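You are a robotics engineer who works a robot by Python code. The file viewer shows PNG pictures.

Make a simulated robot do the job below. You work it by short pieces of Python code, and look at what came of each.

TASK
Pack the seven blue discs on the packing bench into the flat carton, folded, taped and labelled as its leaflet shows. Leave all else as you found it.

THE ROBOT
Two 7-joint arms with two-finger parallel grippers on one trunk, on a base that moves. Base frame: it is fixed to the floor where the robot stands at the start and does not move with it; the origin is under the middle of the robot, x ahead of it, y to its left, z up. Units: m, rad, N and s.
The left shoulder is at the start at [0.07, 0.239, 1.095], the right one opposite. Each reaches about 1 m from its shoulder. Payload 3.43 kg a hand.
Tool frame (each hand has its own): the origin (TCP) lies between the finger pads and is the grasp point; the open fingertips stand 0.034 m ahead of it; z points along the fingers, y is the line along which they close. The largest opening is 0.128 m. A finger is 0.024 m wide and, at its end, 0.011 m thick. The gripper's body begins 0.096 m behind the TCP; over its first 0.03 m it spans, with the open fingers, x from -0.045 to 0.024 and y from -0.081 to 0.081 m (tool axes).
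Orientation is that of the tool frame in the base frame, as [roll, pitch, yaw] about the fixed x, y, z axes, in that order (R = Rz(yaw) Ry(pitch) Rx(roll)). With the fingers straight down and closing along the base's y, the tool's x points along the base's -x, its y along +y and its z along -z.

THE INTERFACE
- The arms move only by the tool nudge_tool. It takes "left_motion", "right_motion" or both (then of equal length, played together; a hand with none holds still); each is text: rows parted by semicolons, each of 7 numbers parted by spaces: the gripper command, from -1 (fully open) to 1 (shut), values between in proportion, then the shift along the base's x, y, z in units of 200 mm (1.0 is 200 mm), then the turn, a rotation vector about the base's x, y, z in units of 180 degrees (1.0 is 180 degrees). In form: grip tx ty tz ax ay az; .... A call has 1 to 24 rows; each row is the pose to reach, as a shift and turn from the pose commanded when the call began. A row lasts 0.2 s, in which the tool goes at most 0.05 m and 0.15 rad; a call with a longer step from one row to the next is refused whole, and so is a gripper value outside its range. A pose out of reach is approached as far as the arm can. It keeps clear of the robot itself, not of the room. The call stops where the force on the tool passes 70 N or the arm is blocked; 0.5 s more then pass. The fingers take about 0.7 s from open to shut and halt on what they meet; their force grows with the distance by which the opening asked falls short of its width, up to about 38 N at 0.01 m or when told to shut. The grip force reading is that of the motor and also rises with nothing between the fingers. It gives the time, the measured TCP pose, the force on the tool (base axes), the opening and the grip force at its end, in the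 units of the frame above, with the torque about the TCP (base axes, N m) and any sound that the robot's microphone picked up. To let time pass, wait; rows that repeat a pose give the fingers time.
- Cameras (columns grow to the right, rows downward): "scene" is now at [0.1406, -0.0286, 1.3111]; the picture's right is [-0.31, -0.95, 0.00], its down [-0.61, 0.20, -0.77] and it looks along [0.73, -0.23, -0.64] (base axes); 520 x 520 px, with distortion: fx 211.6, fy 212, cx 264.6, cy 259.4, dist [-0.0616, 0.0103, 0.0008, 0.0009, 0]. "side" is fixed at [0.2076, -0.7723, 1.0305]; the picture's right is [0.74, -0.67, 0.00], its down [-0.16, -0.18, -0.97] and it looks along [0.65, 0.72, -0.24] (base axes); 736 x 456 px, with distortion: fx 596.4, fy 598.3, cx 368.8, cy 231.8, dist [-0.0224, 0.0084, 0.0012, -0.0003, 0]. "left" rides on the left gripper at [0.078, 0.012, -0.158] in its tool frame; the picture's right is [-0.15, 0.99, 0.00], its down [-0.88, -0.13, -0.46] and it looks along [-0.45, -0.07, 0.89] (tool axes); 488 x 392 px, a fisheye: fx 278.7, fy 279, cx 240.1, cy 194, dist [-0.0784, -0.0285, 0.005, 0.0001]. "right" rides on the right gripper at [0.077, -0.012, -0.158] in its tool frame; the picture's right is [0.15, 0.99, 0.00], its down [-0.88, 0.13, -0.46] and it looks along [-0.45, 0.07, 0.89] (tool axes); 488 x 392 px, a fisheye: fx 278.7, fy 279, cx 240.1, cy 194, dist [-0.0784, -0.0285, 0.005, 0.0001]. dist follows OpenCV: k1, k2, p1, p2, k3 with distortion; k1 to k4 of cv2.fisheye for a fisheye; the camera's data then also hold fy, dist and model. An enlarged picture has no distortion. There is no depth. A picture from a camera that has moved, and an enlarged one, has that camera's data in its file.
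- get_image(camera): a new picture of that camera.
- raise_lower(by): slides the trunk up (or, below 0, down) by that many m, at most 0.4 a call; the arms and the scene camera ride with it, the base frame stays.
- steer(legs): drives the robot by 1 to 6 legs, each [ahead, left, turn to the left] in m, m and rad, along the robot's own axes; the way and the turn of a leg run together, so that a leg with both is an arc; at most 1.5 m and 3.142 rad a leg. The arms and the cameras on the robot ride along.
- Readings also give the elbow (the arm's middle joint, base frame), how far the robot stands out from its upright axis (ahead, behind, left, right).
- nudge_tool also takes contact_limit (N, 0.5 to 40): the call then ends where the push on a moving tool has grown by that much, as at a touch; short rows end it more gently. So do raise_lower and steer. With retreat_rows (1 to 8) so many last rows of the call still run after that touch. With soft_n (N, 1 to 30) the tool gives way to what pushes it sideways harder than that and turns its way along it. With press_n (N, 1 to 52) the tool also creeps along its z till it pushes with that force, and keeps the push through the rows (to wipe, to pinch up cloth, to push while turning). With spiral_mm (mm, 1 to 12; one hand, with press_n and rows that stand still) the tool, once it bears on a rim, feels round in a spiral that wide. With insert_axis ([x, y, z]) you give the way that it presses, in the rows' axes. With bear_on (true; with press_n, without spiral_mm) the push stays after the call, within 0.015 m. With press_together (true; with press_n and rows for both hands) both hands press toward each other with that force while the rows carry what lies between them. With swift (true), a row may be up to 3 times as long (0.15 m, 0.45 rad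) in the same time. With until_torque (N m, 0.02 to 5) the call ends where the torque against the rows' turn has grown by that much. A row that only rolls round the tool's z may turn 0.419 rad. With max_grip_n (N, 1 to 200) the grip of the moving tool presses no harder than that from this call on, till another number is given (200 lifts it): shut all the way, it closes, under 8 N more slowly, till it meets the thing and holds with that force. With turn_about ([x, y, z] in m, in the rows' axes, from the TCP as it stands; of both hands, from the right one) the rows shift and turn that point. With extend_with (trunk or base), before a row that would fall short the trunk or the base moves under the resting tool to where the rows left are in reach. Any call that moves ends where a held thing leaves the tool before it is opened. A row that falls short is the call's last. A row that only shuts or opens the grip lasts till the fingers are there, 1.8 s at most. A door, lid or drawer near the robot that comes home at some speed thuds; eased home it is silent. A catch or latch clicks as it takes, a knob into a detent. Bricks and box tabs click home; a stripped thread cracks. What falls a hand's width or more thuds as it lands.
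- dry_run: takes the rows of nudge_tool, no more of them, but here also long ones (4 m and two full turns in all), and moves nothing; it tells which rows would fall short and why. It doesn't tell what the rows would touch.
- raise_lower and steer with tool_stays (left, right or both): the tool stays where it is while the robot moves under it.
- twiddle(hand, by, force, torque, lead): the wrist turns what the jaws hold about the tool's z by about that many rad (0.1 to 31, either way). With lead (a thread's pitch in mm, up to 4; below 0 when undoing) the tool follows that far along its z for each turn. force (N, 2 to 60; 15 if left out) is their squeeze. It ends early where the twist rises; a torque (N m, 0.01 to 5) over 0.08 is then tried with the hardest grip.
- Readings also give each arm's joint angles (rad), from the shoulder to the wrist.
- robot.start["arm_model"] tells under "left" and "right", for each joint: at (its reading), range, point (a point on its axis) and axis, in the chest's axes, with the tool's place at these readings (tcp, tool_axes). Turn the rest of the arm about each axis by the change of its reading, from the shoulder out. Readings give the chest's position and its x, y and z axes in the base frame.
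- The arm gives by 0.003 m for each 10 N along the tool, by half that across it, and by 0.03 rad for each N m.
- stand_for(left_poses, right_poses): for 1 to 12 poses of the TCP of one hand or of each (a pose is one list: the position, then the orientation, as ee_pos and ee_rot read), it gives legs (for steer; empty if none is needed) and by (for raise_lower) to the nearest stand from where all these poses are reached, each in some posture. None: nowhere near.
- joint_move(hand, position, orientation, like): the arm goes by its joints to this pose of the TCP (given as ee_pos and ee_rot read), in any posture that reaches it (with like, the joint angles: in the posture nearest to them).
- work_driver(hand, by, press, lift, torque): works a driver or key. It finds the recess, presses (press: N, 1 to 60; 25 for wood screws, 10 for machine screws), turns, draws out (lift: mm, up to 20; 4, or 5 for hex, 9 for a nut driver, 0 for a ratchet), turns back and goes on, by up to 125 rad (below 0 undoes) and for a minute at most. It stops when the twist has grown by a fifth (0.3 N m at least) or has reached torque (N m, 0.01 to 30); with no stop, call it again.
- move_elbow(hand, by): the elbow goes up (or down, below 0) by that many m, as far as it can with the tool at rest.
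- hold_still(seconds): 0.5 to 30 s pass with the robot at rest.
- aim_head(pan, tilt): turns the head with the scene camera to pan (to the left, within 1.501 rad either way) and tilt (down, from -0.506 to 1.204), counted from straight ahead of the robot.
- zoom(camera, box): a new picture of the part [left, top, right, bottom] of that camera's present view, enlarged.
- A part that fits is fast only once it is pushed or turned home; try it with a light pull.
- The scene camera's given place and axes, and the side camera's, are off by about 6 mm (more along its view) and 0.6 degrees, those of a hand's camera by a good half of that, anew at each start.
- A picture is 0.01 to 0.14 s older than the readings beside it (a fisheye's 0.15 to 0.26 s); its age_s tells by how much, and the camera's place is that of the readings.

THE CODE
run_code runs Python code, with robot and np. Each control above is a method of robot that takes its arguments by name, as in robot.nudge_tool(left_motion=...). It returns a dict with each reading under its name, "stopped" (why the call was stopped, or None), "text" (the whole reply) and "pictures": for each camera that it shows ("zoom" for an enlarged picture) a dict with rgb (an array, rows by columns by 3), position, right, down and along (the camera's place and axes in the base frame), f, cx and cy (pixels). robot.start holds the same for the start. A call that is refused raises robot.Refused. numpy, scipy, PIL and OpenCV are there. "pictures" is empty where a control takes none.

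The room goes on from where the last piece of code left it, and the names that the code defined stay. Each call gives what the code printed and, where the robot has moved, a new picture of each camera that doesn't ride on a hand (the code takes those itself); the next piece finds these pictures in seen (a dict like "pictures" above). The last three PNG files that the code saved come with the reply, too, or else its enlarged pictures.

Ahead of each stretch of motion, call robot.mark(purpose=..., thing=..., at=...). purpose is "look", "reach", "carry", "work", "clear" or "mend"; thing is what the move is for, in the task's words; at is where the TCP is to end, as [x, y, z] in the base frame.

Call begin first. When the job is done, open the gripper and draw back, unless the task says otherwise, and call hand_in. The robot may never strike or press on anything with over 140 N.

Request:
begin()

```text
The code runs in /workdir/runs/start0.
time_s: 0.0
left_ee_pos: [0.6006, 0.114, 0.9727]
left_ee_rot: [3.139, -0.002, 3.141]
left_force: [0.0, 0.5, -0.6]
left_torque: [-0.01, -0.01, 0.01]
left_opening: 0.1281
left_grip_force: 0.0
left_joint angles: [1.466, 0.438, -1.093, 1.724, 1.536, -2.012, 1.255]
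left_elbow: [0.4691, 0.3945, 1.0654]
right_ee_pos: [0.4189, -0.3119, 0.9776]
right_ee_rot: [-3.141, 0.0, 3.14]
right_force: [0.4, 0.1, 0.2]
right_torque: [0.01, 0.02, 0.0]
right_opening: 0.1281
right_grip_force: 0.0
right_joint angles: [1.354, 1.038, -0.878, 2.332, -1.29, 2.009, -1.824]
right_elbow: [0.3078, -0.5957, 1.0637]
trunk travel left (down, up): [-0.575, 0.365]
robot x, y, heading: [0.0008, -0.0022, 0.005]
stands out: [0.65, 0.299, 0.475, 0.677]
chest position: [0.0049, -0.0009, 1.094]
chest axes: [[1.0, 0.0, -0.004], [0.0, 1.0, 0.0009], [0.004, -0.0009, 1.0]]
head pan, tilt: [-0.311, 0.695]
at 0 s; pictures: scene, side
```

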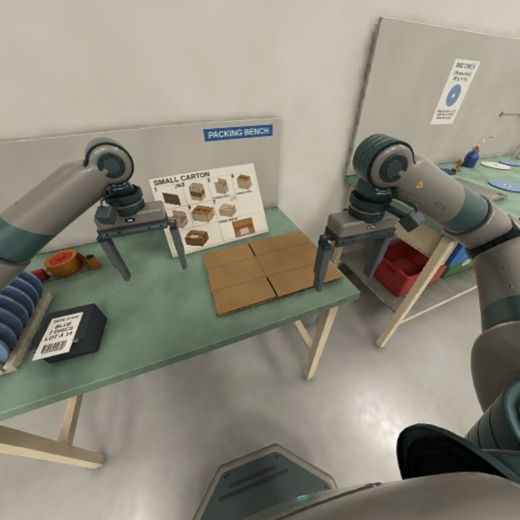

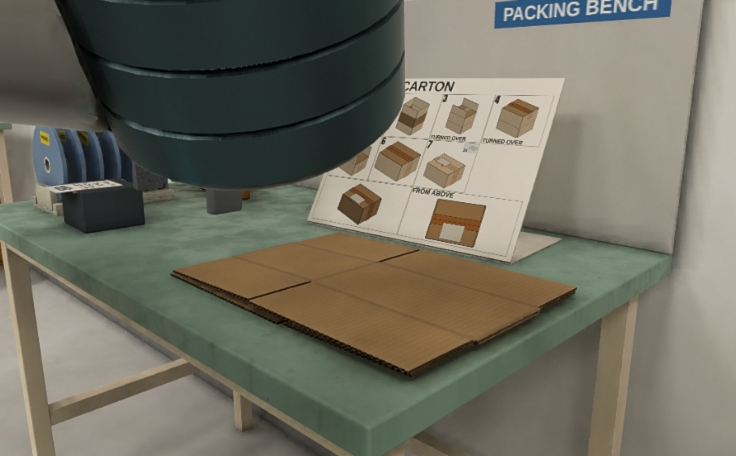

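```python
from PIL import Image
import cv2
print(robot.start.keys())
def save(p,name):
    Image.fromarray(p['rgb']).save(name)
z=robot.zoom(camera='scene',box=[145,155,275,265]); print(z['text']); save(z['pictures']['zoom'],'a.png')
z=robot.zoom(camera='side',box=[300,65,580,275]); save(z['pictures']['zoom'],'b.png')
z=robot.zoom(camera='scene',box=[0,235,140,380]); save(z['pictures']['zoom'],'c.png')
print({k:(v if k!='rgb' else v.shape) for k,v in z['pictures']['zoom'].items()})
print(robot.start['arm_model'])
```

```text
dict_keys(['stopped', 'text', 'time_s', 'left_ee_pos', 'left_ee_rot', 'left_force', 'left_torque', 'left_opening', 'left_grip_force', 'left_joint angles', 'left_elbow', 'right_ee_pos', 'right_ee_rot', 'right_force', 'right_torque', 'right_opening', 'right_grip_force', 'right_joint angles', 'right_elbow', 'trunk travel left (down, up)', 'robot x, y, heading', 'stands out', 'chest position', 'chest axes', 'head pan, tilt', 'pictures', 'arm_model'])
3.86 times; it has an f, cx and cy of its own
{'position': array([ 0.1406, -0.0286,  1.3111]), 'right': array([-3.057e-01, -9.521e-01,  3.000e-04]), 'down': array([-0.613 ,  0.1966, -0.7652]), 'along': array([ 0.7285, -0.2342, -0.6438]), 'f': 674.8, 'cx': 926.9, 'cy': 92.9, 'age_s': 0.033, 'rgb': (520, 520, 3)}
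{'left': {'at': [1.46608, 0.4379, -1.09275, 1.72456, 1.53537, -2.01219, 1.25576], 'range': [[-1.15192, 2.96706], [-0.40143, 2.56563], [-2.56563, 2.56563], [0.03491, 2.51327], [-2.86234, 2.86234], [-2.00713, 2.00713], [-3.00197, 3.00197]], 'point': [[0.0656, 0.1643, 0.0005], [0.0656, 0.2404, 0.0004], [0.1814, 0.2949, -0.0114], [0.4654, 0.3958, -0.0251], [0.5265, 0.3129, 0.0203], [0.5901, 0.1163, 0.1187], [0.5905, 0.1162, 0.0637]], 'axis': [[0.0, -1.0, 0.0009], [0.1006, 0.0009, 0.9949], [-0.9011, -0.4239, 0.0915], [0.1047, -0.4174, -0.9027], [-0.278, 0.8592, -0.4296], [-0.9506, -0.3105, -0.0059], [-0.0065, 0.0007, 1.0]], 'slides': [False, False, False, False, False, False, False], 'tcp': [0.5916, 0.1161, -0.1173], 'tool_axes': [[-1.0, -0.0006, -0.0065], [-0.0006, 1.0, -0.0007], [0.0065, -0.0007, -1.0]]}, 'right': {'at': [1.35472, 1.0376, -0.8772, 2.33106, -1.29032, 2.00887, -1.82439], 'range': [[-1.15192, 2.96706], [-0.40143, 2.56563], [-2.56563, 2.56563], [0.03491, 2.51327], [-2.86234, 2.86234], [-2.00713, 2.00713], [-3.00197, 3.00197]], 'point': [[0.0656, -0.1623, 0.0008], [0.0656, -0.2384, 0.0008], [0.1295, -0.3491, -0.0128], [0.304, -0.5947, -0.0288], [0.3575, -0.5118, 0.0254], [0.4088, -0.311, 0.1226], [0.4092, -0.3111, 0.0676]], 'axis': [[0.0, -1.0, 0.0009], [-0.2104, -0.0009, -0.9776], [0.4969, -0.8613, -0.1062], [-0.3764, -0.3241, 0.8679], [0.2243, 0.8771, 0.4248], [-0.968, 0.251, -0.0072], [0.0071, -0.0012, -1.0]], 'slides': [False, False, False, False, False, False, False], 'tcp': [0.4105, -0.3113, -0.1134], 'tool_axes': [[-1.0, 0.0, -0.0071], [0.0, 1.0, -0.0012], [0.0071, -0.0012, -1.0]]}}
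at 0 s; pictures: a.png, b.png, c.png
```

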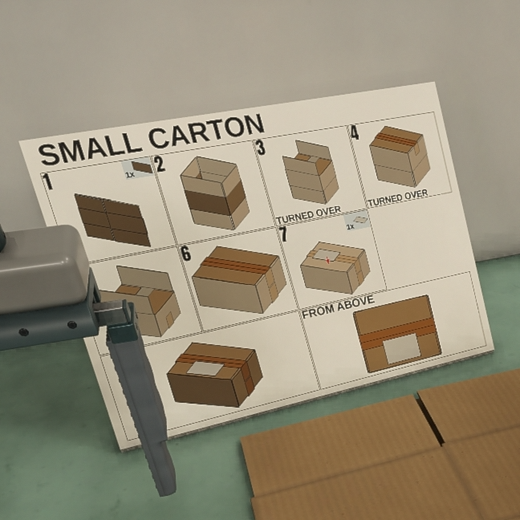

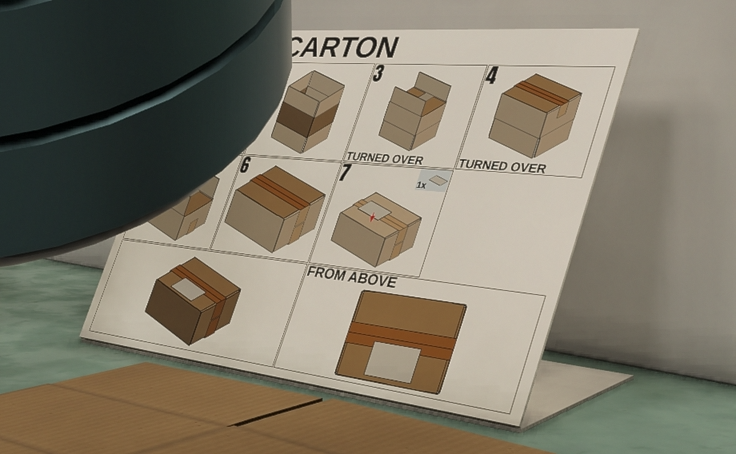

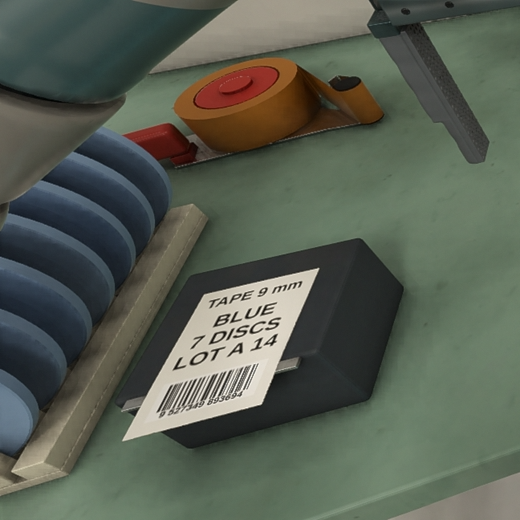

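```python
z=robot.zoom(camera='side',box=[385,85,505,160]); save(z['pictures']['zoom'],'a.png')
z=robot.zoom(camera='side',box=[345,125,485,205]); save(z['pictures']['zoom'],'b.png')
z=robot.zoom(camera='side',box=[325,170,505,260]); save(z['pictures']['zoom'],'c.png')
```

```text
at 0 s; pictures: a.png, b.png, c.png
```

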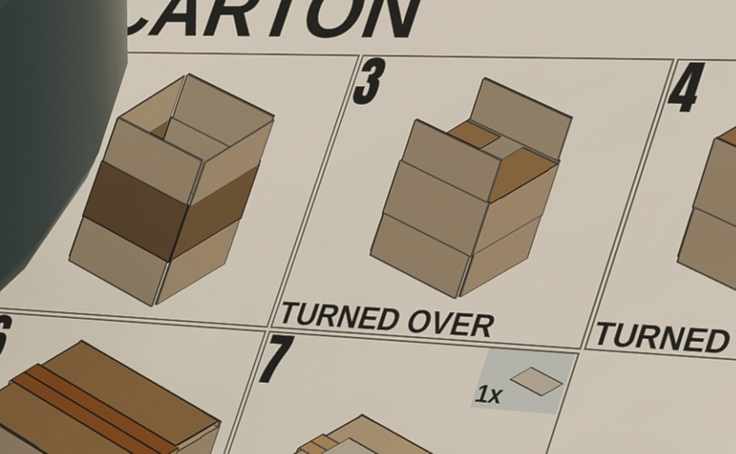

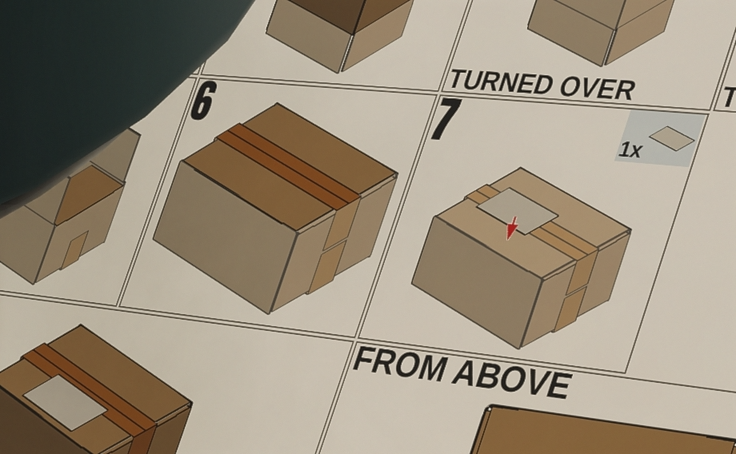

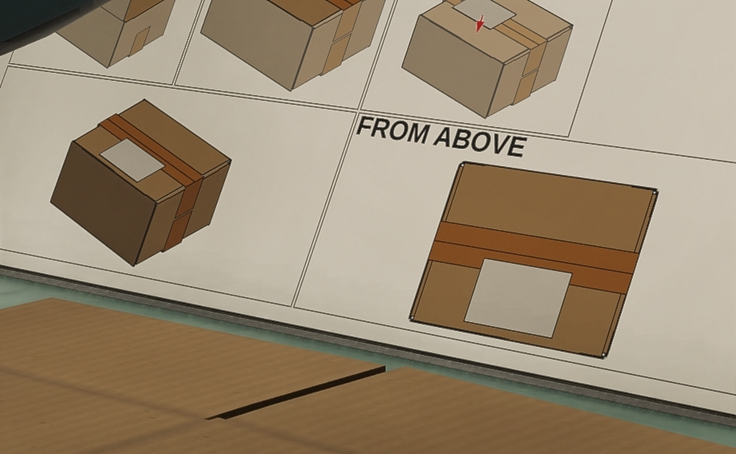

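```python
z=robot.zoom(camera='scene',box=[150,170,215,235]); save(z['pictures']['zoom'],'a.png')
z=robot.zoom(camera='scene',box=[195,165,265,235]); save(z['pictures']['zoom'],'b.png')
z=robot.zoom(camera='scene',box=[195,200,365,330]); save(z['pictures']['zoom'],'c.png')
```

```text
at 0 s; pictures: a.png, b.png, c.png
```

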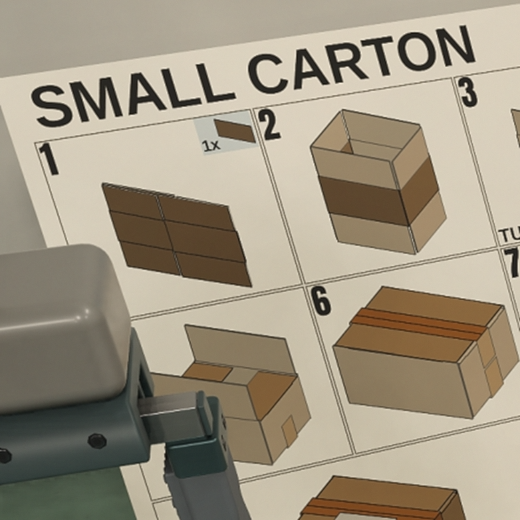

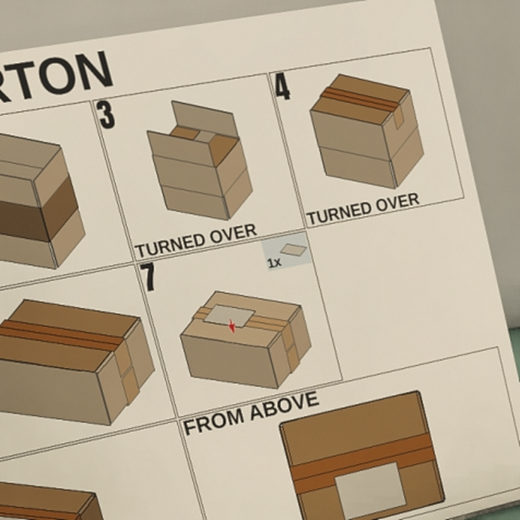

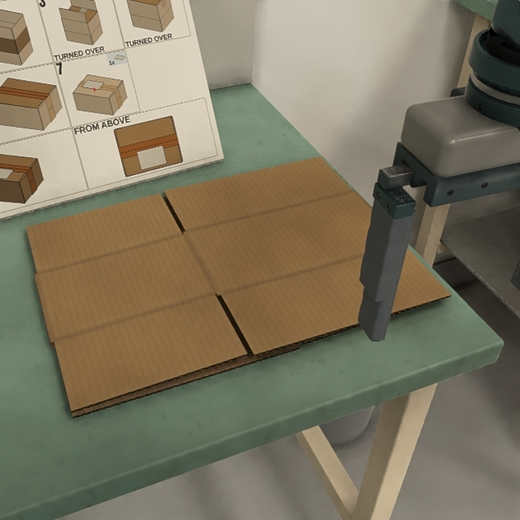

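```python
L=robot.get_image(camera='left');R=robot.get_image(camera='right')
save(L['pictures']['left'],'a.png');save(R['pictures']['right'],'b.png')
print({k:(v if k!='rgb' else v.shape) for k,v in L['pictures']['left'].items()})
z=robot.zoom(camera='side',box=[0,100,260,260]); save(z['pictures']['zoom'],'c.png')
```

```text
{'position': array([0.5215, 0.1256, 1.1303]), 'right': array([1.459e-01, 9.893e-01, 6.000e-04]), 'down': array([ 0.8809, -0.1302,  0.455 ]), 'along': array([ 0.4502, -0.0658, -0.8905]), 'f': 278.7, 'cx': 240.1, 'cy': 194.0, 'fy': 279.0, 'dist': array([-0.0784, -0.0285,  0.005 ,  0.0001]), 'model': 'fisheye', 'age_s': 0.21, 'rgb': (392, 488, 3)}
at 0 s; pictures: a.png, b.png, c.png
```

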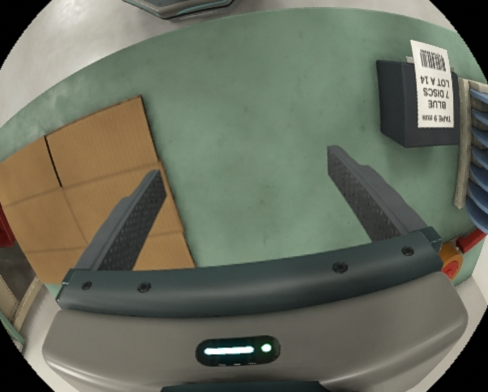

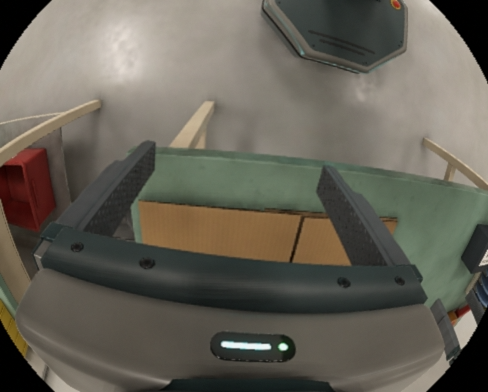

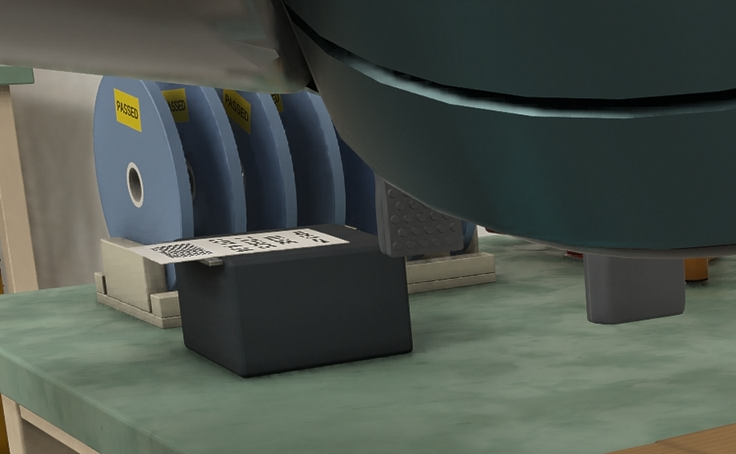

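```python
from scipy.spatial.transform import Rotation as Rot
np.set_printoptions(precision=4,suppress=True)
def camR(p): return np.array([p['right'],p['down'],p['along']],float)
def ray(p,u,v):
    fx=p['f']; fy=p.get('fy',fx)
    K=np.array([[fx,0,p['cx']],[0,fy,p['cy']],[0,0,1.]])
    pt=np.array([[[u,v]]],float)
    if 'dist' in p and p['dist'] is not None:
        if p.get('model')=='fisheye': q=cv2.fisheye.undistortPoints(pt,K,np.array(p['dist'],float))[0,0]
        else: q=cv2.undistortPointsIter(pt,K,np.array(p['dist'],float),None,None,(3,50,1e-9))[0,0]
    else: q=[(u-p['cx'])/fx,(v-p['cy'])/fy]
    d=camR(p).T@np.array([q[0],q[1],1.]); return np.array(p['position'],float),d/np.linalg.norm(d)
def onz(p,u,v,z):
    o,d=ray(p,u,v); return o+d*(z-o[2])/d[2]
def onplane(p,u,v,pt,n):
    o,d=ray(p,u,v); return o+d*np.dot(np.array(pt)-o,n)/np.dot(d,n)
def tri(*obs):
    A=np.zeros((3,3));b=np.zeros(3);rs=[]
    for p,u,v in obs:
        o,d=ray(p,u,v);M=np.eye(3)-np.outer(d,d);A+=M;b+=M@o;rs.append((o,M))
    x=np.linalg.solve(A,b); return x,[round(float(np.linalg.norm(M@(x-o))),4) for o,M in rs]
def proj(p,X):
    X=np.atleast_2d(np.array(X,float)); c=(X-p['position'])@camR(p).T
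    fx=p['f']; fy=p.get('fy',fx)
    K=np.array([[fx,0,p['cx']],[0,fy,p['cy']],[0,0,1.]])
    if 'dist' in p and p['dist'] is not None:
        if p.get('model')=='fisheye': return cv2.fisheye.projectPoints(c[None],np.zeros(3),np.zeros(3),K,np.array(p['dist'],float))[0][0]
        return cv2.projectPoints(c,np.zeros(3),np.zeros(3),K,np.array(p['dist'],float))[0][:,0]
    return np.c_[c[:,0]/c[:,2]*fx+p['cx'],c[:,1]/c[:,2]*fy+p['cy']]
def Z(cam,box,name=None):
    p=robot.zoom(camera=cam,box=[int(b) for b in box])['pictures']['zoom']
    if name: save(p,name)
    return p
def G(cam,name=None,s=1):
    p=robot.get_image(camera=cam)['pictures'][cam]
    if name:
        im=Image.fromarray(p['rgb']); im.resize((int(im.width*s),int(im.height*s)),Image.LANCZOS).save(name)
    return p
S0=robot.start['pictures']['scene']; D0=robot.start['pictures']['side']; L0=L['pictures']['left']; R0=R['pictures']['right']
print({k:(v if k!='rgb' else v.shape) for k,v in S0.items()})
print({k:(v if k!='rgb' else v.shape) for k,v in D0.items()})
zc=Z('scene',[195,200,365,330],'a.png')
zd=Z('side',[160,215,400,365],'b.png')
ze=Z('side',[350,240,590,390],'c.png')
```

```text
{'position': array([ 0.1406, -0.0286,  1.3111]), 'right': array([-0.3057, -0.9521,  0.0003]), 'down': array([-0.613 ,  0.1966, -0.7652]), 'along': array([ 0.7285, -0.2342, -0.6438]), 'f': 211.6, 'cx': 264.6, 'cy': 259.4, 'fy': 212.0, 'dist': array([-0.0616,  0.0103,  0.0008,  0.0009,  0.    ]), 'model': 'radial', 'age_s': 0.033, 'rgb': (520, 520, 3)}
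{'position': array([ 0.2076, -0.7723,  1.0305]), 'right': array([ 0.7397, -0.673 ,  0.    ]), 'down': array([-0.1638, -0.18  , -0.9699]), 'along': array([ 0.6527,  0.7174, -0.2434]), 'f': 596.4, 'cx': 368.8, 'cy': 231.8, 'fy': 598.3, 'dist': array([-0.0224,  0.0084,  0.0012, -0.0003,  0.    ]), 'model': 'radial', 'age_s': 0.045, 'rgb': (456, 736, 3)}
at 0 s; pictures: a.png, b.png, c.png
```

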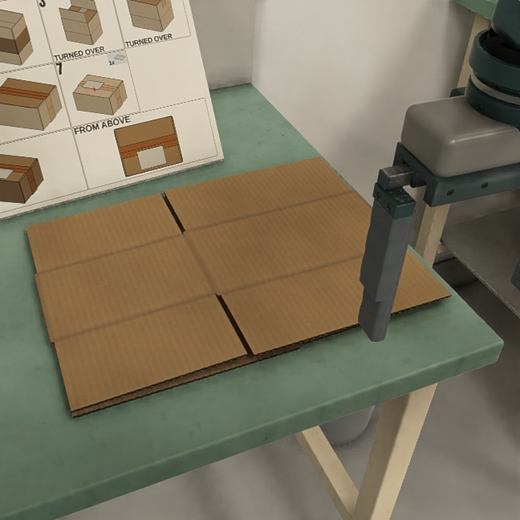

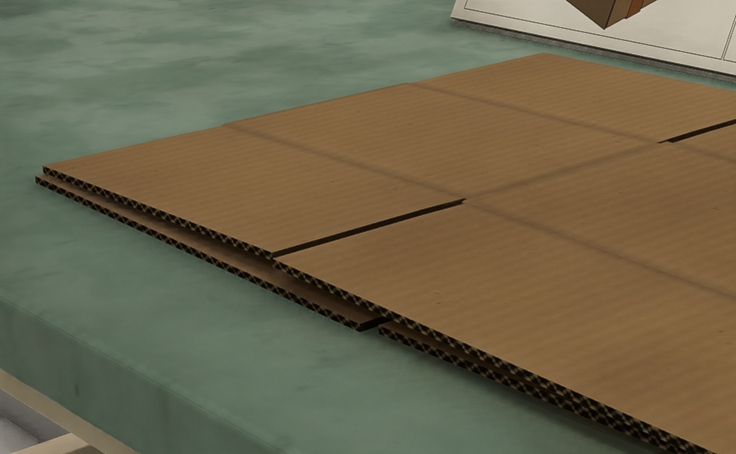

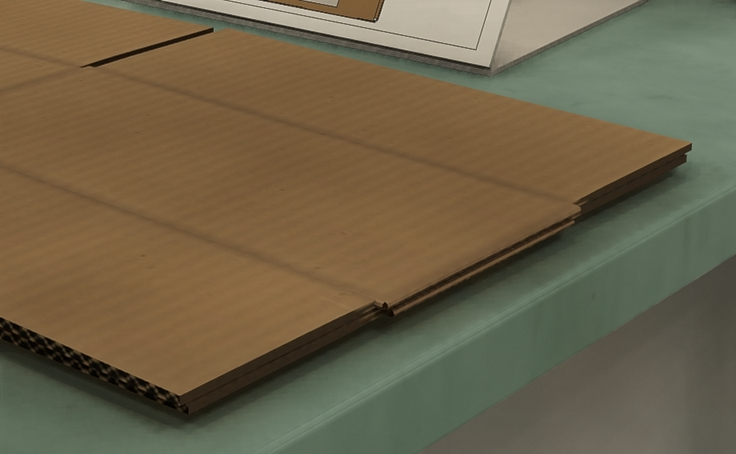

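```python
pts={
'nearleft':((zc,70,411),(zd,43,165)),
'farleft':((zc,26,226),(zd,541,53)),
'nearright':((zc,451,295),(ze,181,395)),
'farright':((zc,321,157),(ze,692,144)),
'slot near inner':((zc,218,294),(zd,463,200)),
'slot far inner':((zc,184,232),(zd,664,142)),
'slot near outer':((zc,251,354),(zd,273,256)),
'slot far outer':((zc,164,193),(ze,214,30)),
'bench NR':((zc,503,341),(D0,372,426)),
'bench FR':((zc,252,84),(D0,671,254)),
}
for k,v in pts.items(): print(k,tri(*v))
print(tri((L0,140,96),(zc,70,411)),tri((L0,140,96),(zd,43,165)))
print(tri((R0,139,201),(zc,451,295)),tri((R0,139,201),(ze,181,395)))
print(tri((R0,398,218),(L0,140,96)))
```

```text
nearleft (array([ 0.537 , -0.0094,  0.7807]), [0.0014, 0.0014])
farleft (array([0.8434, 0.0053, 0.7809]), [0.004, 0.004])
nearright (array([ 0.551 , -0.449 ,  0.7919]), [0.0032, 0.0032])
farright (array([ 0.8656, -0.433 ,  0.7897]), [0.0043, 0.0043])
slot near inner (array([ 0.6368, -0.1953,  0.7894]), [0.0031, 0.0031])
slot far inner (array([ 0.758 , -0.1886,  0.7889]), [0.0038, 0.0038])
slot near outer (array([ 0.5423, -0.2008,  0.7893]), [0.0024, 0.0024])
slot far outer (array([ 0.8486, -0.1852,  0.789 ]), [0.0044, 0.0044])
bench NR (array([ 0.4841, -0.4744,  0.7777]), [0.0024, 0.0024])
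bench FR (array([ 1.1573, -0.4323,  0.7742]), [0.0029, 0.0029])
(array([ 0.536 , -0.0091,  0.7836]), [0.0007, 0.0007]) (array([ 0.5357, -0.0098,  0.7801]), [0.0001, 0.0001])
(array([ 0.5427, -0.4421,  0.8035]), [0.0025, 0.0025]) (array([ 0.549 , -0.4479,  0.7892]), [0.0003, 0.0003])
(array([ 0.5327, -0.0107,  0.7739]), [0.0035, 0.0035])
at 0 s; pictures: none, as the robot has not moved
```

```python
robot.mark(purpose='look',thing='discs, tape gun and label on the packing bench',at=[0.6006,0.114,0.9727])
r=robot.aim_head(pan=0.45,tilt=0.75)
print(r['text'])
```

```text
time_s: 1.5
left_ee_pos: [0.6009, 0.1142, 0.9729]
left_ee_rot: [3.139, -0.002, 3.141]
left_force: [0.2, 0.8, 0.1]
left_torque: [-0.02, 0.02, -0.01]
left_opening: 0.1281
left_grip_force: 0.1
left_joint angles: [1.466, 0.438, -1.093, 1.723, 1.536, -2.014, 1.255]
left_elbow: [0.4691, 0.3945, 1.0654]
right_ee_pos: [0.4192, -0.3118, 0.9774]
right_ee_rot: [3.141, -0.002, 3.14]
right_force: [0.3, -0.5, -1.1]
right_torque: [-0.01, 0.02, 0.03]
right_opening: 0.1281
right_grip_force: 0.1
right_joint angles: [1.354, 1.037, -0.878, 2.33, -1.29, 2.009, -1.826]
right_elbow: [0.3078, -0.5957, 1.0637]
trunk travel left (down, up): [-0.575, 0.365]
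robot x, y, heading: [0.0008, -0.0022, 0.005]
stands out: [0.651, 0.299, 0.474, 0.677]
chest position: [0.0049, -0.0009, 1.094]
chest axes: [[1.0, 0.0, -0.004], [0.0, 1.0, 0.0009], [0.004, -0.0009, 1.0]]
head pan, tilt: [0.45, 0.749]
at 2 s; pictures: scene, side
```

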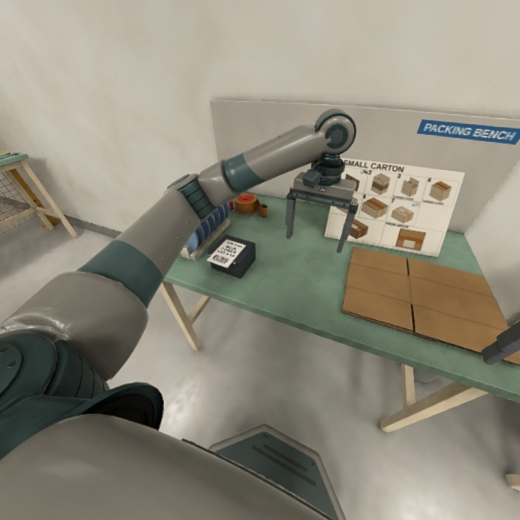

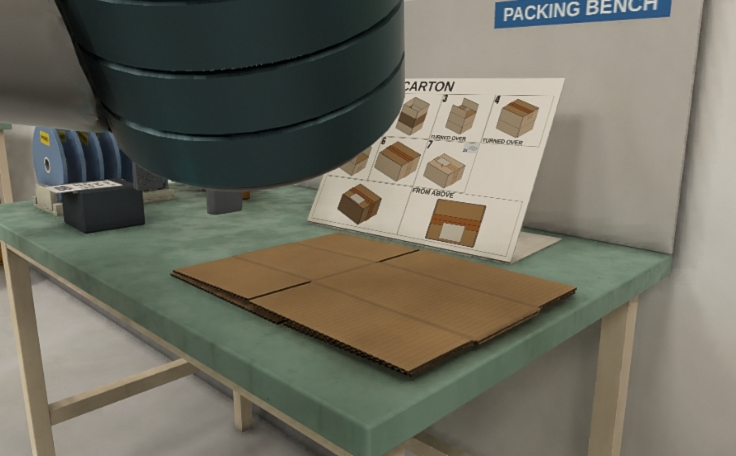

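```python
S1=seen['scene']
za=Z('scene',[220,180,280,240],'a.png')
zb=Z('scene',[160,195,270,305],'b.png')
zl=Z('left',[370,20,488,300],'c.png')
```

```text
at 2 s; pictures: a.png, b.png, c.png
```

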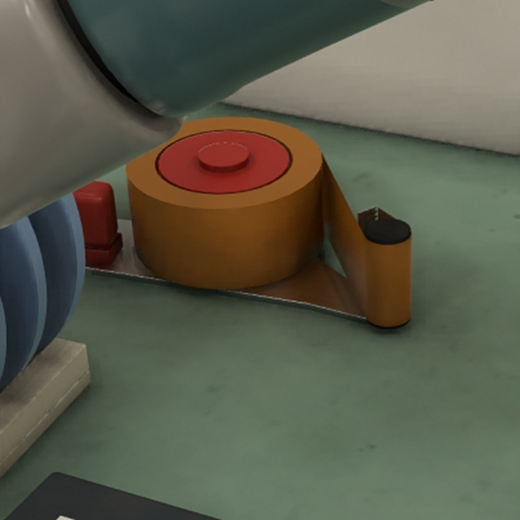

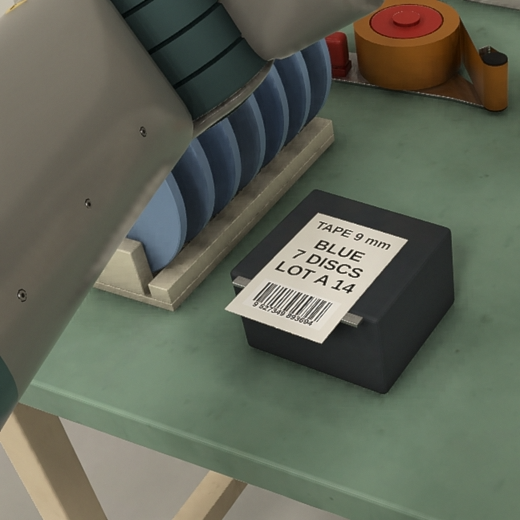

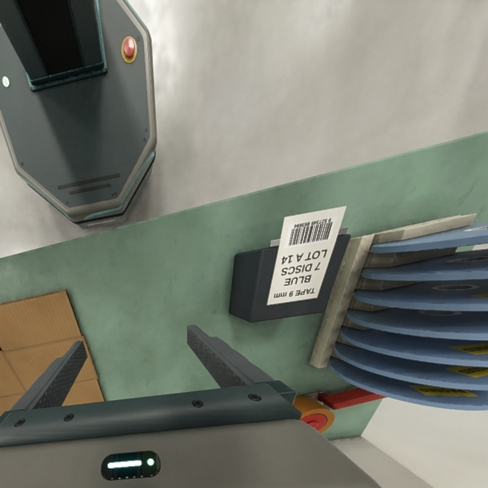

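```python
zs=Z('side',[20,110,170,240],'a.png')
zl2=Z('left',[400,20,488,150],'b.png')
zl3=Z('left',[420,190,488,300],'c.png')
```

```text
at 2 s; pictures: a.png, b.png, c.png
```

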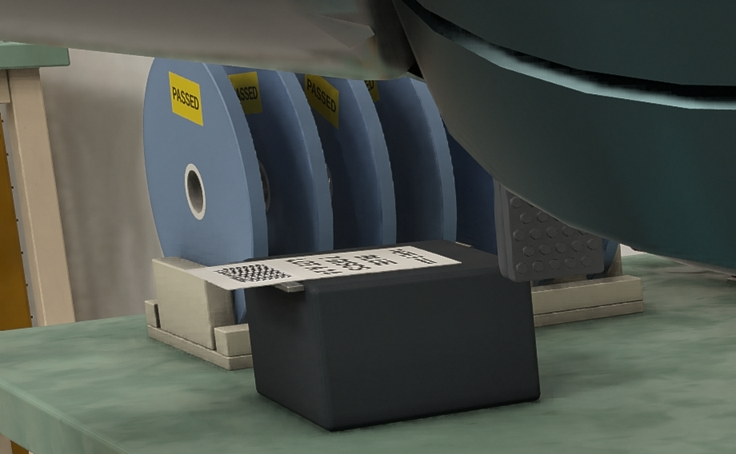

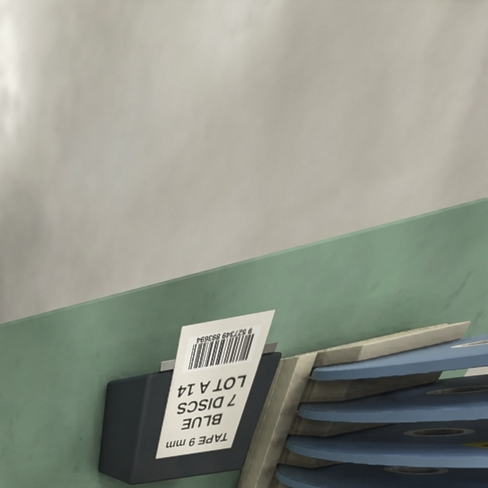

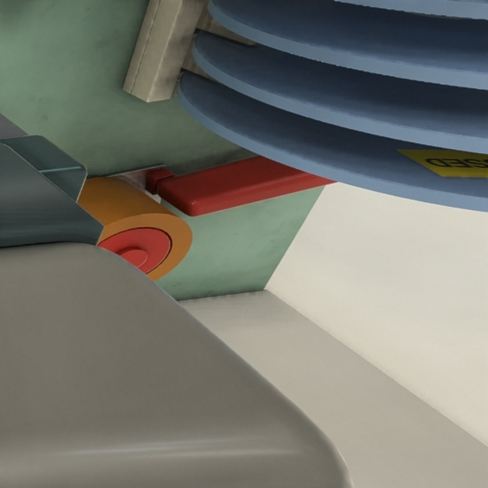

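```python
pts={
'label NR':((zb,322,344),(zs,226,289),(zl2,181,325)),
'label NL':((zb,225,307),(zs,186,270),(zl2,275,310)),
'label FR':((zb,408,239),(zs,462,262),(zl2,155,458)),
'label FL':((zb,317,213),(zs,410,246),(zl2,232,447)),
'disp NR bottom':((zb,386,394),(zs,333,431)),
'disp FR bottom':((zb,454,297),(zs,540,398),(zl2,98,470)),
'rack NR bottom':((zb,173,310),(zs,229,370)),
'rack FR top':((zb,333,122),(zs,641,279),(zl3,147,102)),
'rack FR bot':((zb,334,143),(zs,643,310)),
'hub':((za,223,155),(zl3,131,256)),
'hole1':((zs,195,191),(zl2,470,343)),
}
for k,v in pts.items(): print(k,tri(*v))
print('roller bottom',onz(za,389,318,0.777),'plate',onz(za,86,268,0.777))
print('bench edge',onz(zb,20,385,0.775),onz(zb,380,518,0.775), onz(S1,164,278,0.775),onz(S1,213,203,0.775))
print('leaflet', tri((S1,325,239),(D0,306,220)),tri((S1,438,258),(D0,510,262)),tri((S1,465,172),(D0,565,78)))
```

```text
label NR (array([0.4878, 0.3356, 0.849 ]), [0.0025, 0.002, 0.001])
label NL (array([0.4894, 0.4147, 0.8484]), [0.0026, 0.002, 0.0015])
label FR (array([0.6041, 0.3373, 0.8498]), [0.0037, 0.0028, 0.0012])
label FL (array([0.6044, 0.4169, 0.8485]), [0.0028, 0.0023, 0.0015])
disp NR bottom (array([0.524 , 0.3151, 0.774 ]), [0.002, 0.002])
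disp FR bottom (array([0.6313, 0.3168, 0.7759]), [0.0051, 0.0038, 0.0018])
rack NR bottom (array([0.5294, 0.514 , 0.772 ]), [0.002, 0.002])
rack FR top (array([0.7876, 0.5286, 0.7942]), [0.003, 0.0035, 0.0025])
rack FR bot (array([0.785 , 0.5264, 0.7723]), [0.0016, 0.0016])
hub (array([0.9195, 0.5161, 0.8446]), [0.0008, 0.0008])
hole1 (array([0.537 , 0.5701, 0.8677]), [0.0009, 0.0009])
roller bottom [0.9091 0.411  0.777 ] plate [0.8827 0.59   0.777 ]
bench edge [0.4174 0.5611 0.775 ] [0.4318 0.2642 0.775 ] [0.4131 0.5546 0.775 ] [0.9156 0.7142 0.775 ]
leaflet (array([0.8547, 0.1134, 0.7802]), [0.0007, 0.0007]) (array([ 0.9166, -0.3009,  0.7837]), [0.0059, 0.0059]) (array([ 1.0748, -0.2758,  1.0456]), [0.0089, 0.0089])
at 2 s; pictures: none, as the robot has not moved
```

```python
from scipy.optimize import least_squares
from scipy.spatial.transform import Slerp
from scipy.interpolate import PchipInterpolator
A_=np.array
def RE(e): return Rot.from_euler('xyz',e)
def rx(d): return Rot.from_rotvec([np.radians(d),0,0])
def ry(d): return Rot.from_rotvec([0,np.radians(d),0])
def rz(d): return Rot.from_rotvec([0,0,np.radians(d)])
DOWN=Rot.from_matrix(np.diag([-1.,1,-1]))
def frame(z,x):
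    z=A_(z,float);z/=np.linalg.norm(z);x=A_(x,float);x=x-z*(x@z);x/=np.linalg.norm(x)
    return Rot.from_matrix(np.c_[x,np.cross(z,x),z])
last=r
cmd={}
def sync(r,hands=('left','right')):
    for h in hands:
        w=cmd[h][2] if h in cmd else 0.128
        cmd[h]=[A_(r[h+'_ee_pos'],float),RE(r[h+'_ee_rot']),w]
sync(r)
def show(r):
    print('t',r['time_s'],'stopped:',r['stopped'])
    for h in('left','right'):
        print(' ',h,'p',A_(r[h+'_ee_pos']),'rot',A_(r[h+'_ee_rot']),'F',A_(r[h+'_force']),'T',A_(r[h+'_torque']),'open',r[h+'_opening'],'gf',r[h+'_grip_force'],'\n     q',A_(r[h+'_joint angles']),'elb',A_(r[h+'_elbow']))
    known=('left_','right_','time_s','trunk travel','robot x','stands out','chest','head pan','at ')
    for l in r['text'].split('\n'):
        if not l.startswith(known): print('  >>',l)
def keyf(h,keys,ts=None):
    """keys: list of (p,R,w) with None = keep; smooth path from commanded pose"""
    P=[cmd[h][0]];Rs=[cmd[h][1]];W=[cmd[h][2]]
    for k in keys:
        P.append(P[-1] if k[0] is None else A_(k[0],float));Rs.append(Rs[-1] if k[1] is None else k[1]);W.append(W[-1] if k[2] is None else k[2])
    if ts is None:
        d=[max(np.linalg.norm(P[i+1]-P[i])/0.045,(Rs[i+1]*Rs[i].inv()).magnitude()/0.14,0.5) for i in range(len(P)-1)]
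        t=np.r_[0,np.cumsum(d)];t/=t[-1]
    else: t=np.r_[0,ts]
    fp=PchipInterpolator(t,A_(P)) if len(P)>2 else (lambda s:P[0]+(P[1]-P[0])*s)
    sl=Slerp(t,Rot.concatenate(Rs))
    return lambda s:(A_(fp(min(max(s,0),1))),sl(min(max(s,0),1)),float(np.interp(s,t,W)))
def sample(fs,v=0.045,w=0.14,n=None,ease=True):
    S=np.linspace(0,1,241);c=np.zeros(240)
    for f in fs.values():
        X=[f(s) for s in S]
        c=np.maximum(c,[max(np.linalg.norm(X[i+1][0]-X[i][0])/v,(X[i+1][1]*X[i][1].inv()).magnitude()/w,abs(X[i+1][2]-X[i][2])/0.04,1e-6) for i in range(240)])
    C=np.r_[0,np.cumsum(c)]
    if n is None:
        n=max(1,int(np.ceil(C[-1]+(1 if ease and C[-1]>2 else 0))))
    st=np.ones(n)
    if ease and n>3 and n>=C[-1]+1: st[0]=st[-1]=0.5
    ss=np.interp(np.cumsum(st)/st.sum()*C[-1],C,S)
    return {h:[f(s) for s in ss] for h,f in fs.items()}
def rowtxt(h,poses,base=None):
    p0,R0_=(cmd[h][0],cmd[h][1]) if base is None else base
    out=[]
    for p,R_,w in poses:
        d=(p-p0)/0.2;a=(R_*R0_.inv()).as_rotvec()/np.pi
        out.append('%.4f %.5f %.5f %.5f %.5f %.5f %.5f'%(np.clip(1-2*w/0.128,-1,1),*d,*a))
    return '; '.join(out)
def play(rows,quiet=False,**kw):
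    global last
    n=len(next(iter(rows.values())));k=int(np.ceil(n/24));per=int(np.ceil(n/k))
    for i in range(0,n,per):
        ch={h:v[i:i+per] for h,v in rows.items()}
        r=robot.nudge_tool(**{h+'_motion':rowtxt(h,v) for h,v in ch.items()},**kw);last=r
        for h,v in ch.items(): cmd[h]=list(v[-1])
        if r['stopped'] or 'press_n' in kw or 'soft_n' in kw:
            sync(r,list(ch))
            if r['stopped']: break
    if not quiet: show(r)
    return r
def mk(left=None,right=None,tl=None,tr=None):
    fs={}
    if left is not None: fs['left']=left if callable(left) else keyf('left',left,tl)
    if right is not None: fs['right']=right if callable(right) else keyf('right',right,tr)
    return fs
def go(left=None,right=None,v=0.045,w=0.14,n=None,hold=0,tl=None,tr=None,quiet=False,**kw):
    rows=sample(mk(left,right,tl,tr),v,w,n)
    for h in rows: rows[h]+= [rows[h][-1]]*hold
    return play(rows,quiet,**kw)
def dry(left=None,right=None,tl=None,tr=None):
    rows=sample(mk(left,right,tl,tr));n=len(next(iter(rows.values())))
    idx=np.unique(np.round(np.linspace(0,n-1,min(n,24))).astype(int))
    t=robot.dry_run(**{h+'_motion':rowtxt(h,[v[i] for i in idx]) for h,v in rows.items()})['text'];print(n,'rows:',t)
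AM=robot.start['arm_model']
def fk(h,q,chest=None):
    m=AM[h];Rm=np.eye(3);t=np.zeros(3);pts=[]
    for i in range(7):
        p=A_(m['point'][i]);pts.append(Rm@p+t)
        Ri=Rot.from_rotvec(A_(m['axis'][i])/np.linalg.norm(m['axis'][i])*(q[i]-m['at'][i])).as_matrix()
        t=Rm@(p-Ri@p)+t;Rm=Rm@Ri
    cp,cR=chest if chest is not None else (A_(last['chest position']),A_(last['chest axes']).T)
    return cR@(Rm@A_(m['tcp'])+t)+cp, cR@Rm@A_(m['tool_axes']).T, A_(pts)@cR.T+cp
def ik(h,p,R_,q0=None,chest=None,wq=0.02):
    q0=A_(last[h+'_joint angles'] if q0 is None else q0,float);lim=A_(AM[h]['range']);Rm=R_.as_matrix()
    def res(q):
        a,b,_=fk(h,q,chest)
        return np.r_[(a-p)*10,Rot.from_matrix(b@Rm.T).as_rotvec()*3,(q-q0)*wq]
    s=least_squares(res,np.clip(q0,lim[:,0]+1e-3,lim[:,1]-1e-3),bounds=(lim[:,0],lim[:,1]))
    return s.x,float(np.linalg.norm(s.fun[:6]))
for h in('left','right'): print(fk(h,last[h+'_joint angles'])[0],last[h+'_ee_pos'])
ZT=0.775
YAW=2.4
RLs=rz(YAW)*rx(-55)*rz(90)*DOWN; print(RLs.as_matrix())
RRa=rz(YAW)*rz(90)*DOWN; RRb=rz(YAW)*rz(-90)*DOWN
dry(left=[([0.69,0.06,0.83],RLs,0.07)])
for RR in(RRa,RRb):
    dry(right=[([0.70,-0.47,0.9],RR,0.07),([0.70,-0.46,0.812],RR,0.07),([0.70,-0.39,0.93],rx(-15)*RR,0.07),([0.70,-0.25,0.98],rx(-30)*RR,0.07),([0.70,-0.17,0.97],rx(-35)*RR,0.07)])
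```

```text
[0.5961 0.1159 0.9743] [0.6009, 0.1142, 0.9729]
[ 0.415  -0.312   0.9783] [0.4192, -0.3118, 0.9774]
[[ 0.024  -0.9991  0.0343]
 [-0.5731 -0.0419 -0.8184]
 [ 0.8192 -0.     -0.5736]]
15 rows: every row is in reach
24 rows: right hand would fall short: row 6, 7, 8, 9, 10, 11, 12, 13, 14, 15, 16, 17, 18, 19, 20, 21, 22, 23, 24 (row 6: joint 7 at its end (1 is at the shoulder); short by 0.032 m and 0.122 rad; another posture of the arm reaches the last pose; with extend_with the robot looks for a place from which the rows are in reach)
23 rows: every row is in reach
at 2 s; pictures: scene, side
```

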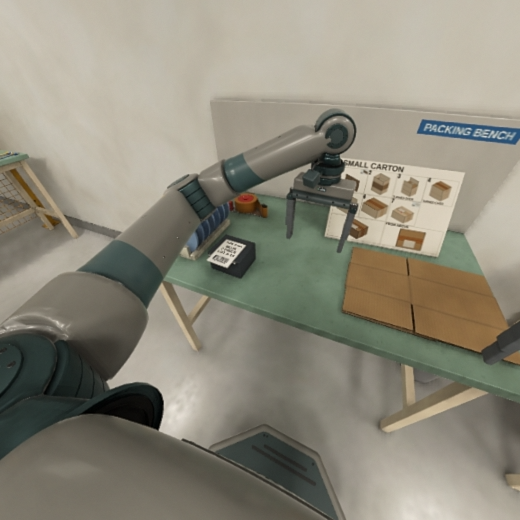

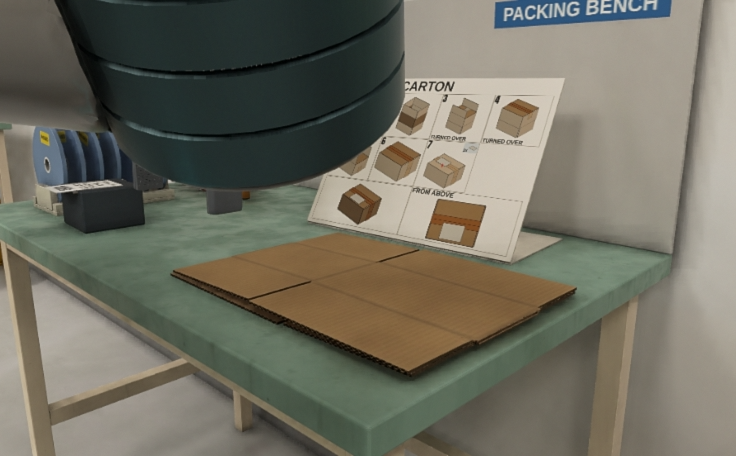

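```python
robot.mark(purpose='reach',thing='flat carton (its two folded edges)',at=[0.692,0.045,0.822])
r=go(left=[([0.68,0.07,0.87],rz(YAW)*rx(-45)*rz(80)*DOWN,0.08),([0.692,0.045,0.822],RLs,0.075)],
     right=[([0.68,-0.46,0.90],rz(-80)*DOWN,0.08),([0.708,-0.472,0.84],RRb,0.075)],tl=[0.8,1],tr=[0.8,1])
G('left','a.png',1.5);G('right','b.png',1.5)
zg=Z('scene',[205,175,285,255],'c.png')
```

```text
t 6.5 stopped: None
  left p [0.6884 0.0457 0.8227] rot [ 3.141 -0.956 -1.526] F [ 0.4 -0.5  0.7] T [ 0.04 -0.01 -0.01] open 0.075 gf 0.0 
     q [ 1.08   0.567 -1.091  1.443  1.861 -1.044  2.203] elb [0.4077 0.4427 0.9318]
  right p [ 0.708  -0.4722  0.8398] rot [-3.141  0.003  1.612] F [ 0.2 -0.2  0.5] T [ 0.03 -0.02 -0.04] open 0.0745 gf 0.0 
     q [ 1.44   0.857 -1.368  1.182 -1.695  1.63  -1.302] elb [ 0.372  -0.5421  1.0606]
  >> left joints allow a turn about the tool's z of: [5.236, -0.873]
  >> right joints allow a turn about the tool's z of: [4.363, -1.571]
at 7 s; pictures: scene, side, a.png, b.png, c.png
```

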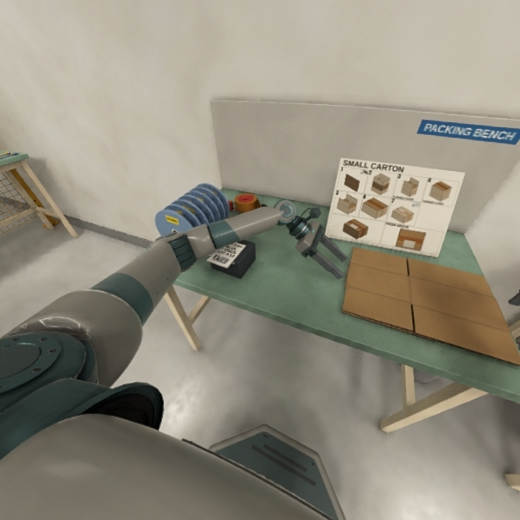

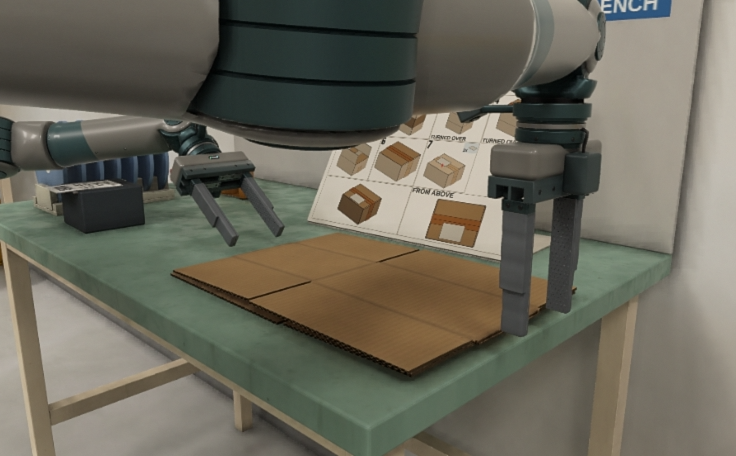

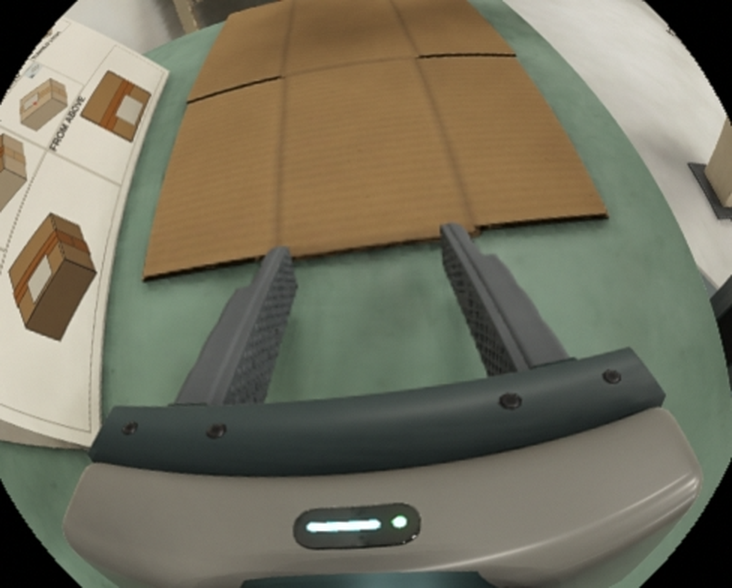

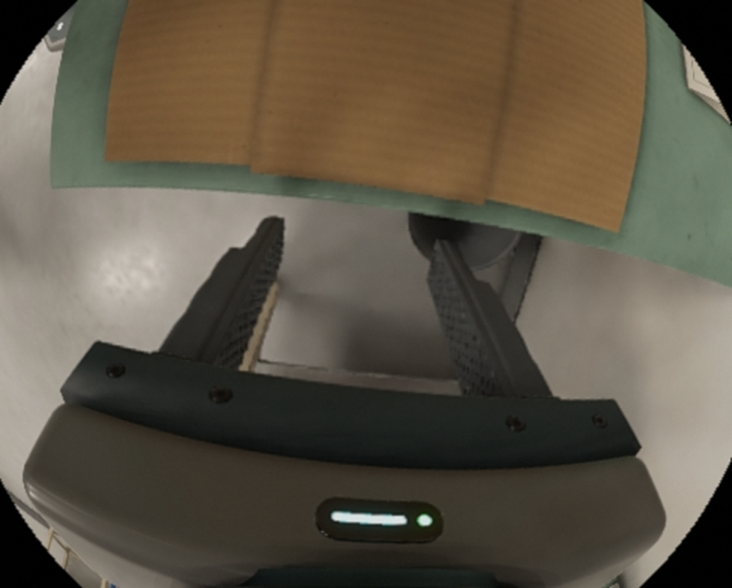

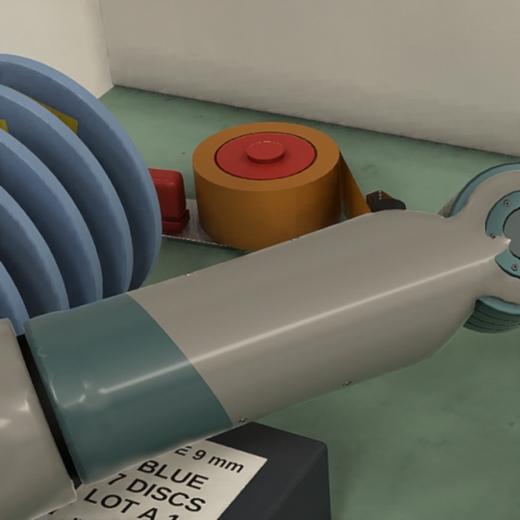

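```python
L1=G('left');R1=G('right');S2=seen['scene'];D2=seen['side']
print(L1['position'],R1['position'])
zsr=Z('side',[470,270,600,350],'a.png')
zsl=Z('side',[190,185,320,265],'b.png')
zdisc=Z('scene',[145,175,235,265],'c.png')
def tips(h,r=None):
    r=r or last
    p=A_(r[h+'_ee_pos']);R_=RE(r[h+'_ee_rot']);w=r[h+'_opening']
    return [p+R_.apply([0,s*(w/2+0.0055),0.034]) for s in(1,-1)]
print('right tips',tips('right'),proj(zsr,tips('right')),proj(R1,tips('right'))*1.5)
print('left tips',tips('left'),proj(zsl,tips('left')),proj(L1,tips('left'))*1.5)
for n,uv in dict(nl=(607,215),fl=(144,277),An=(478,231),slot_ni=(419,57),slot_fi=(281,77),slot_no=(516,55),slot_fo=(188,101)).items(): print(n,onz(L1,uv[0]/1.5,uv[1]/1.5,0.783 if n[0]!='s' else 0.79))
for n,uv in dict(nr=(107,160),fr=(619,232),Cn=(251,171),Cf=(486,205)).items(): print(n,onz(R1,uv[0]/1.5,uv[1]/1.5,0.79))
print('bench',onz(R1,52/1.5,186/1.5,0.775),onz(R1,400/1.5,209/1.5,0.775),onz(R1,700/1.5,273/1.5,0.775))
print(tri((R1,107/1.5,160/1.5),(ze,181,395)),tri((R1,619/1.5,232/1.5),(ze,692,144)),tri((R1,251/1.5,171/1.5),(ze,388,304)),tri((R1,52/1.5,186/1.5),(D0,372,426)))
```

```text
[0.6733 0.1291 0.9764] [ 0.6928 -0.3965  0.9968]
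right tips [array([ 0.7507, -0.4705,  0.8058]), array([ 0.6653, -0.4741,  0.8058])] [[495.2774 188.275 ]
 [245.0848 315.6252]] [[445.0985 264.0196]
 [276.3607 240.7469]]
left tips [array([0.6467, 0.016 , 0.8031]), array([0.7326, 0.0199, 0.8031])] [[247.6657 290.7744]
 [506.6913 237.9191]] [[445.5139 243.7124]
 [276.1996 266.9942]]
nl [ 0.5302 -0.0111  0.783 ]
fl [0.835  0.0022 0.783 ]
An [ 0.6234 -0.0039  0.783 ]
slot_ni [ 0.6307 -0.1922  0.79  ]
slot_fi [ 0.7523 -0.1862  0.79  ]
slot_no [ 0.537  -0.1988  0.79  ]
slot_fo [ 0.8451 -0.1856  0.79  ]
nr [ 0.5502 -0.4446  0.79  ]
fr [ 0.8641 -0.4305  0.79  ]
Cn [ 0.6447 -0.4442  0.79  ]
Cf [ 0.7687 -0.4388  0.79  ]
bench [ 0.4819 -0.4679  0.775 ] [ 0.7263 -0.4552  0.775 ] [ 0.998  -0.4373  0.775 ]
(array([ 0.55  , -0.4458,  0.7886]), [0.0011, 0.0011]) (array([ 0.8673, -0.4307,  0.7853]), [0.0008, 0.0008]) (array([ 0.6449, -0.4458,  0.7875]), [0.0013, 0.0013]) (array([ 0.4835, -0.4696,  0.7746]), [0.0023, 0.0023])
at 7 s; pictures: a.png, b.png, c.png
```

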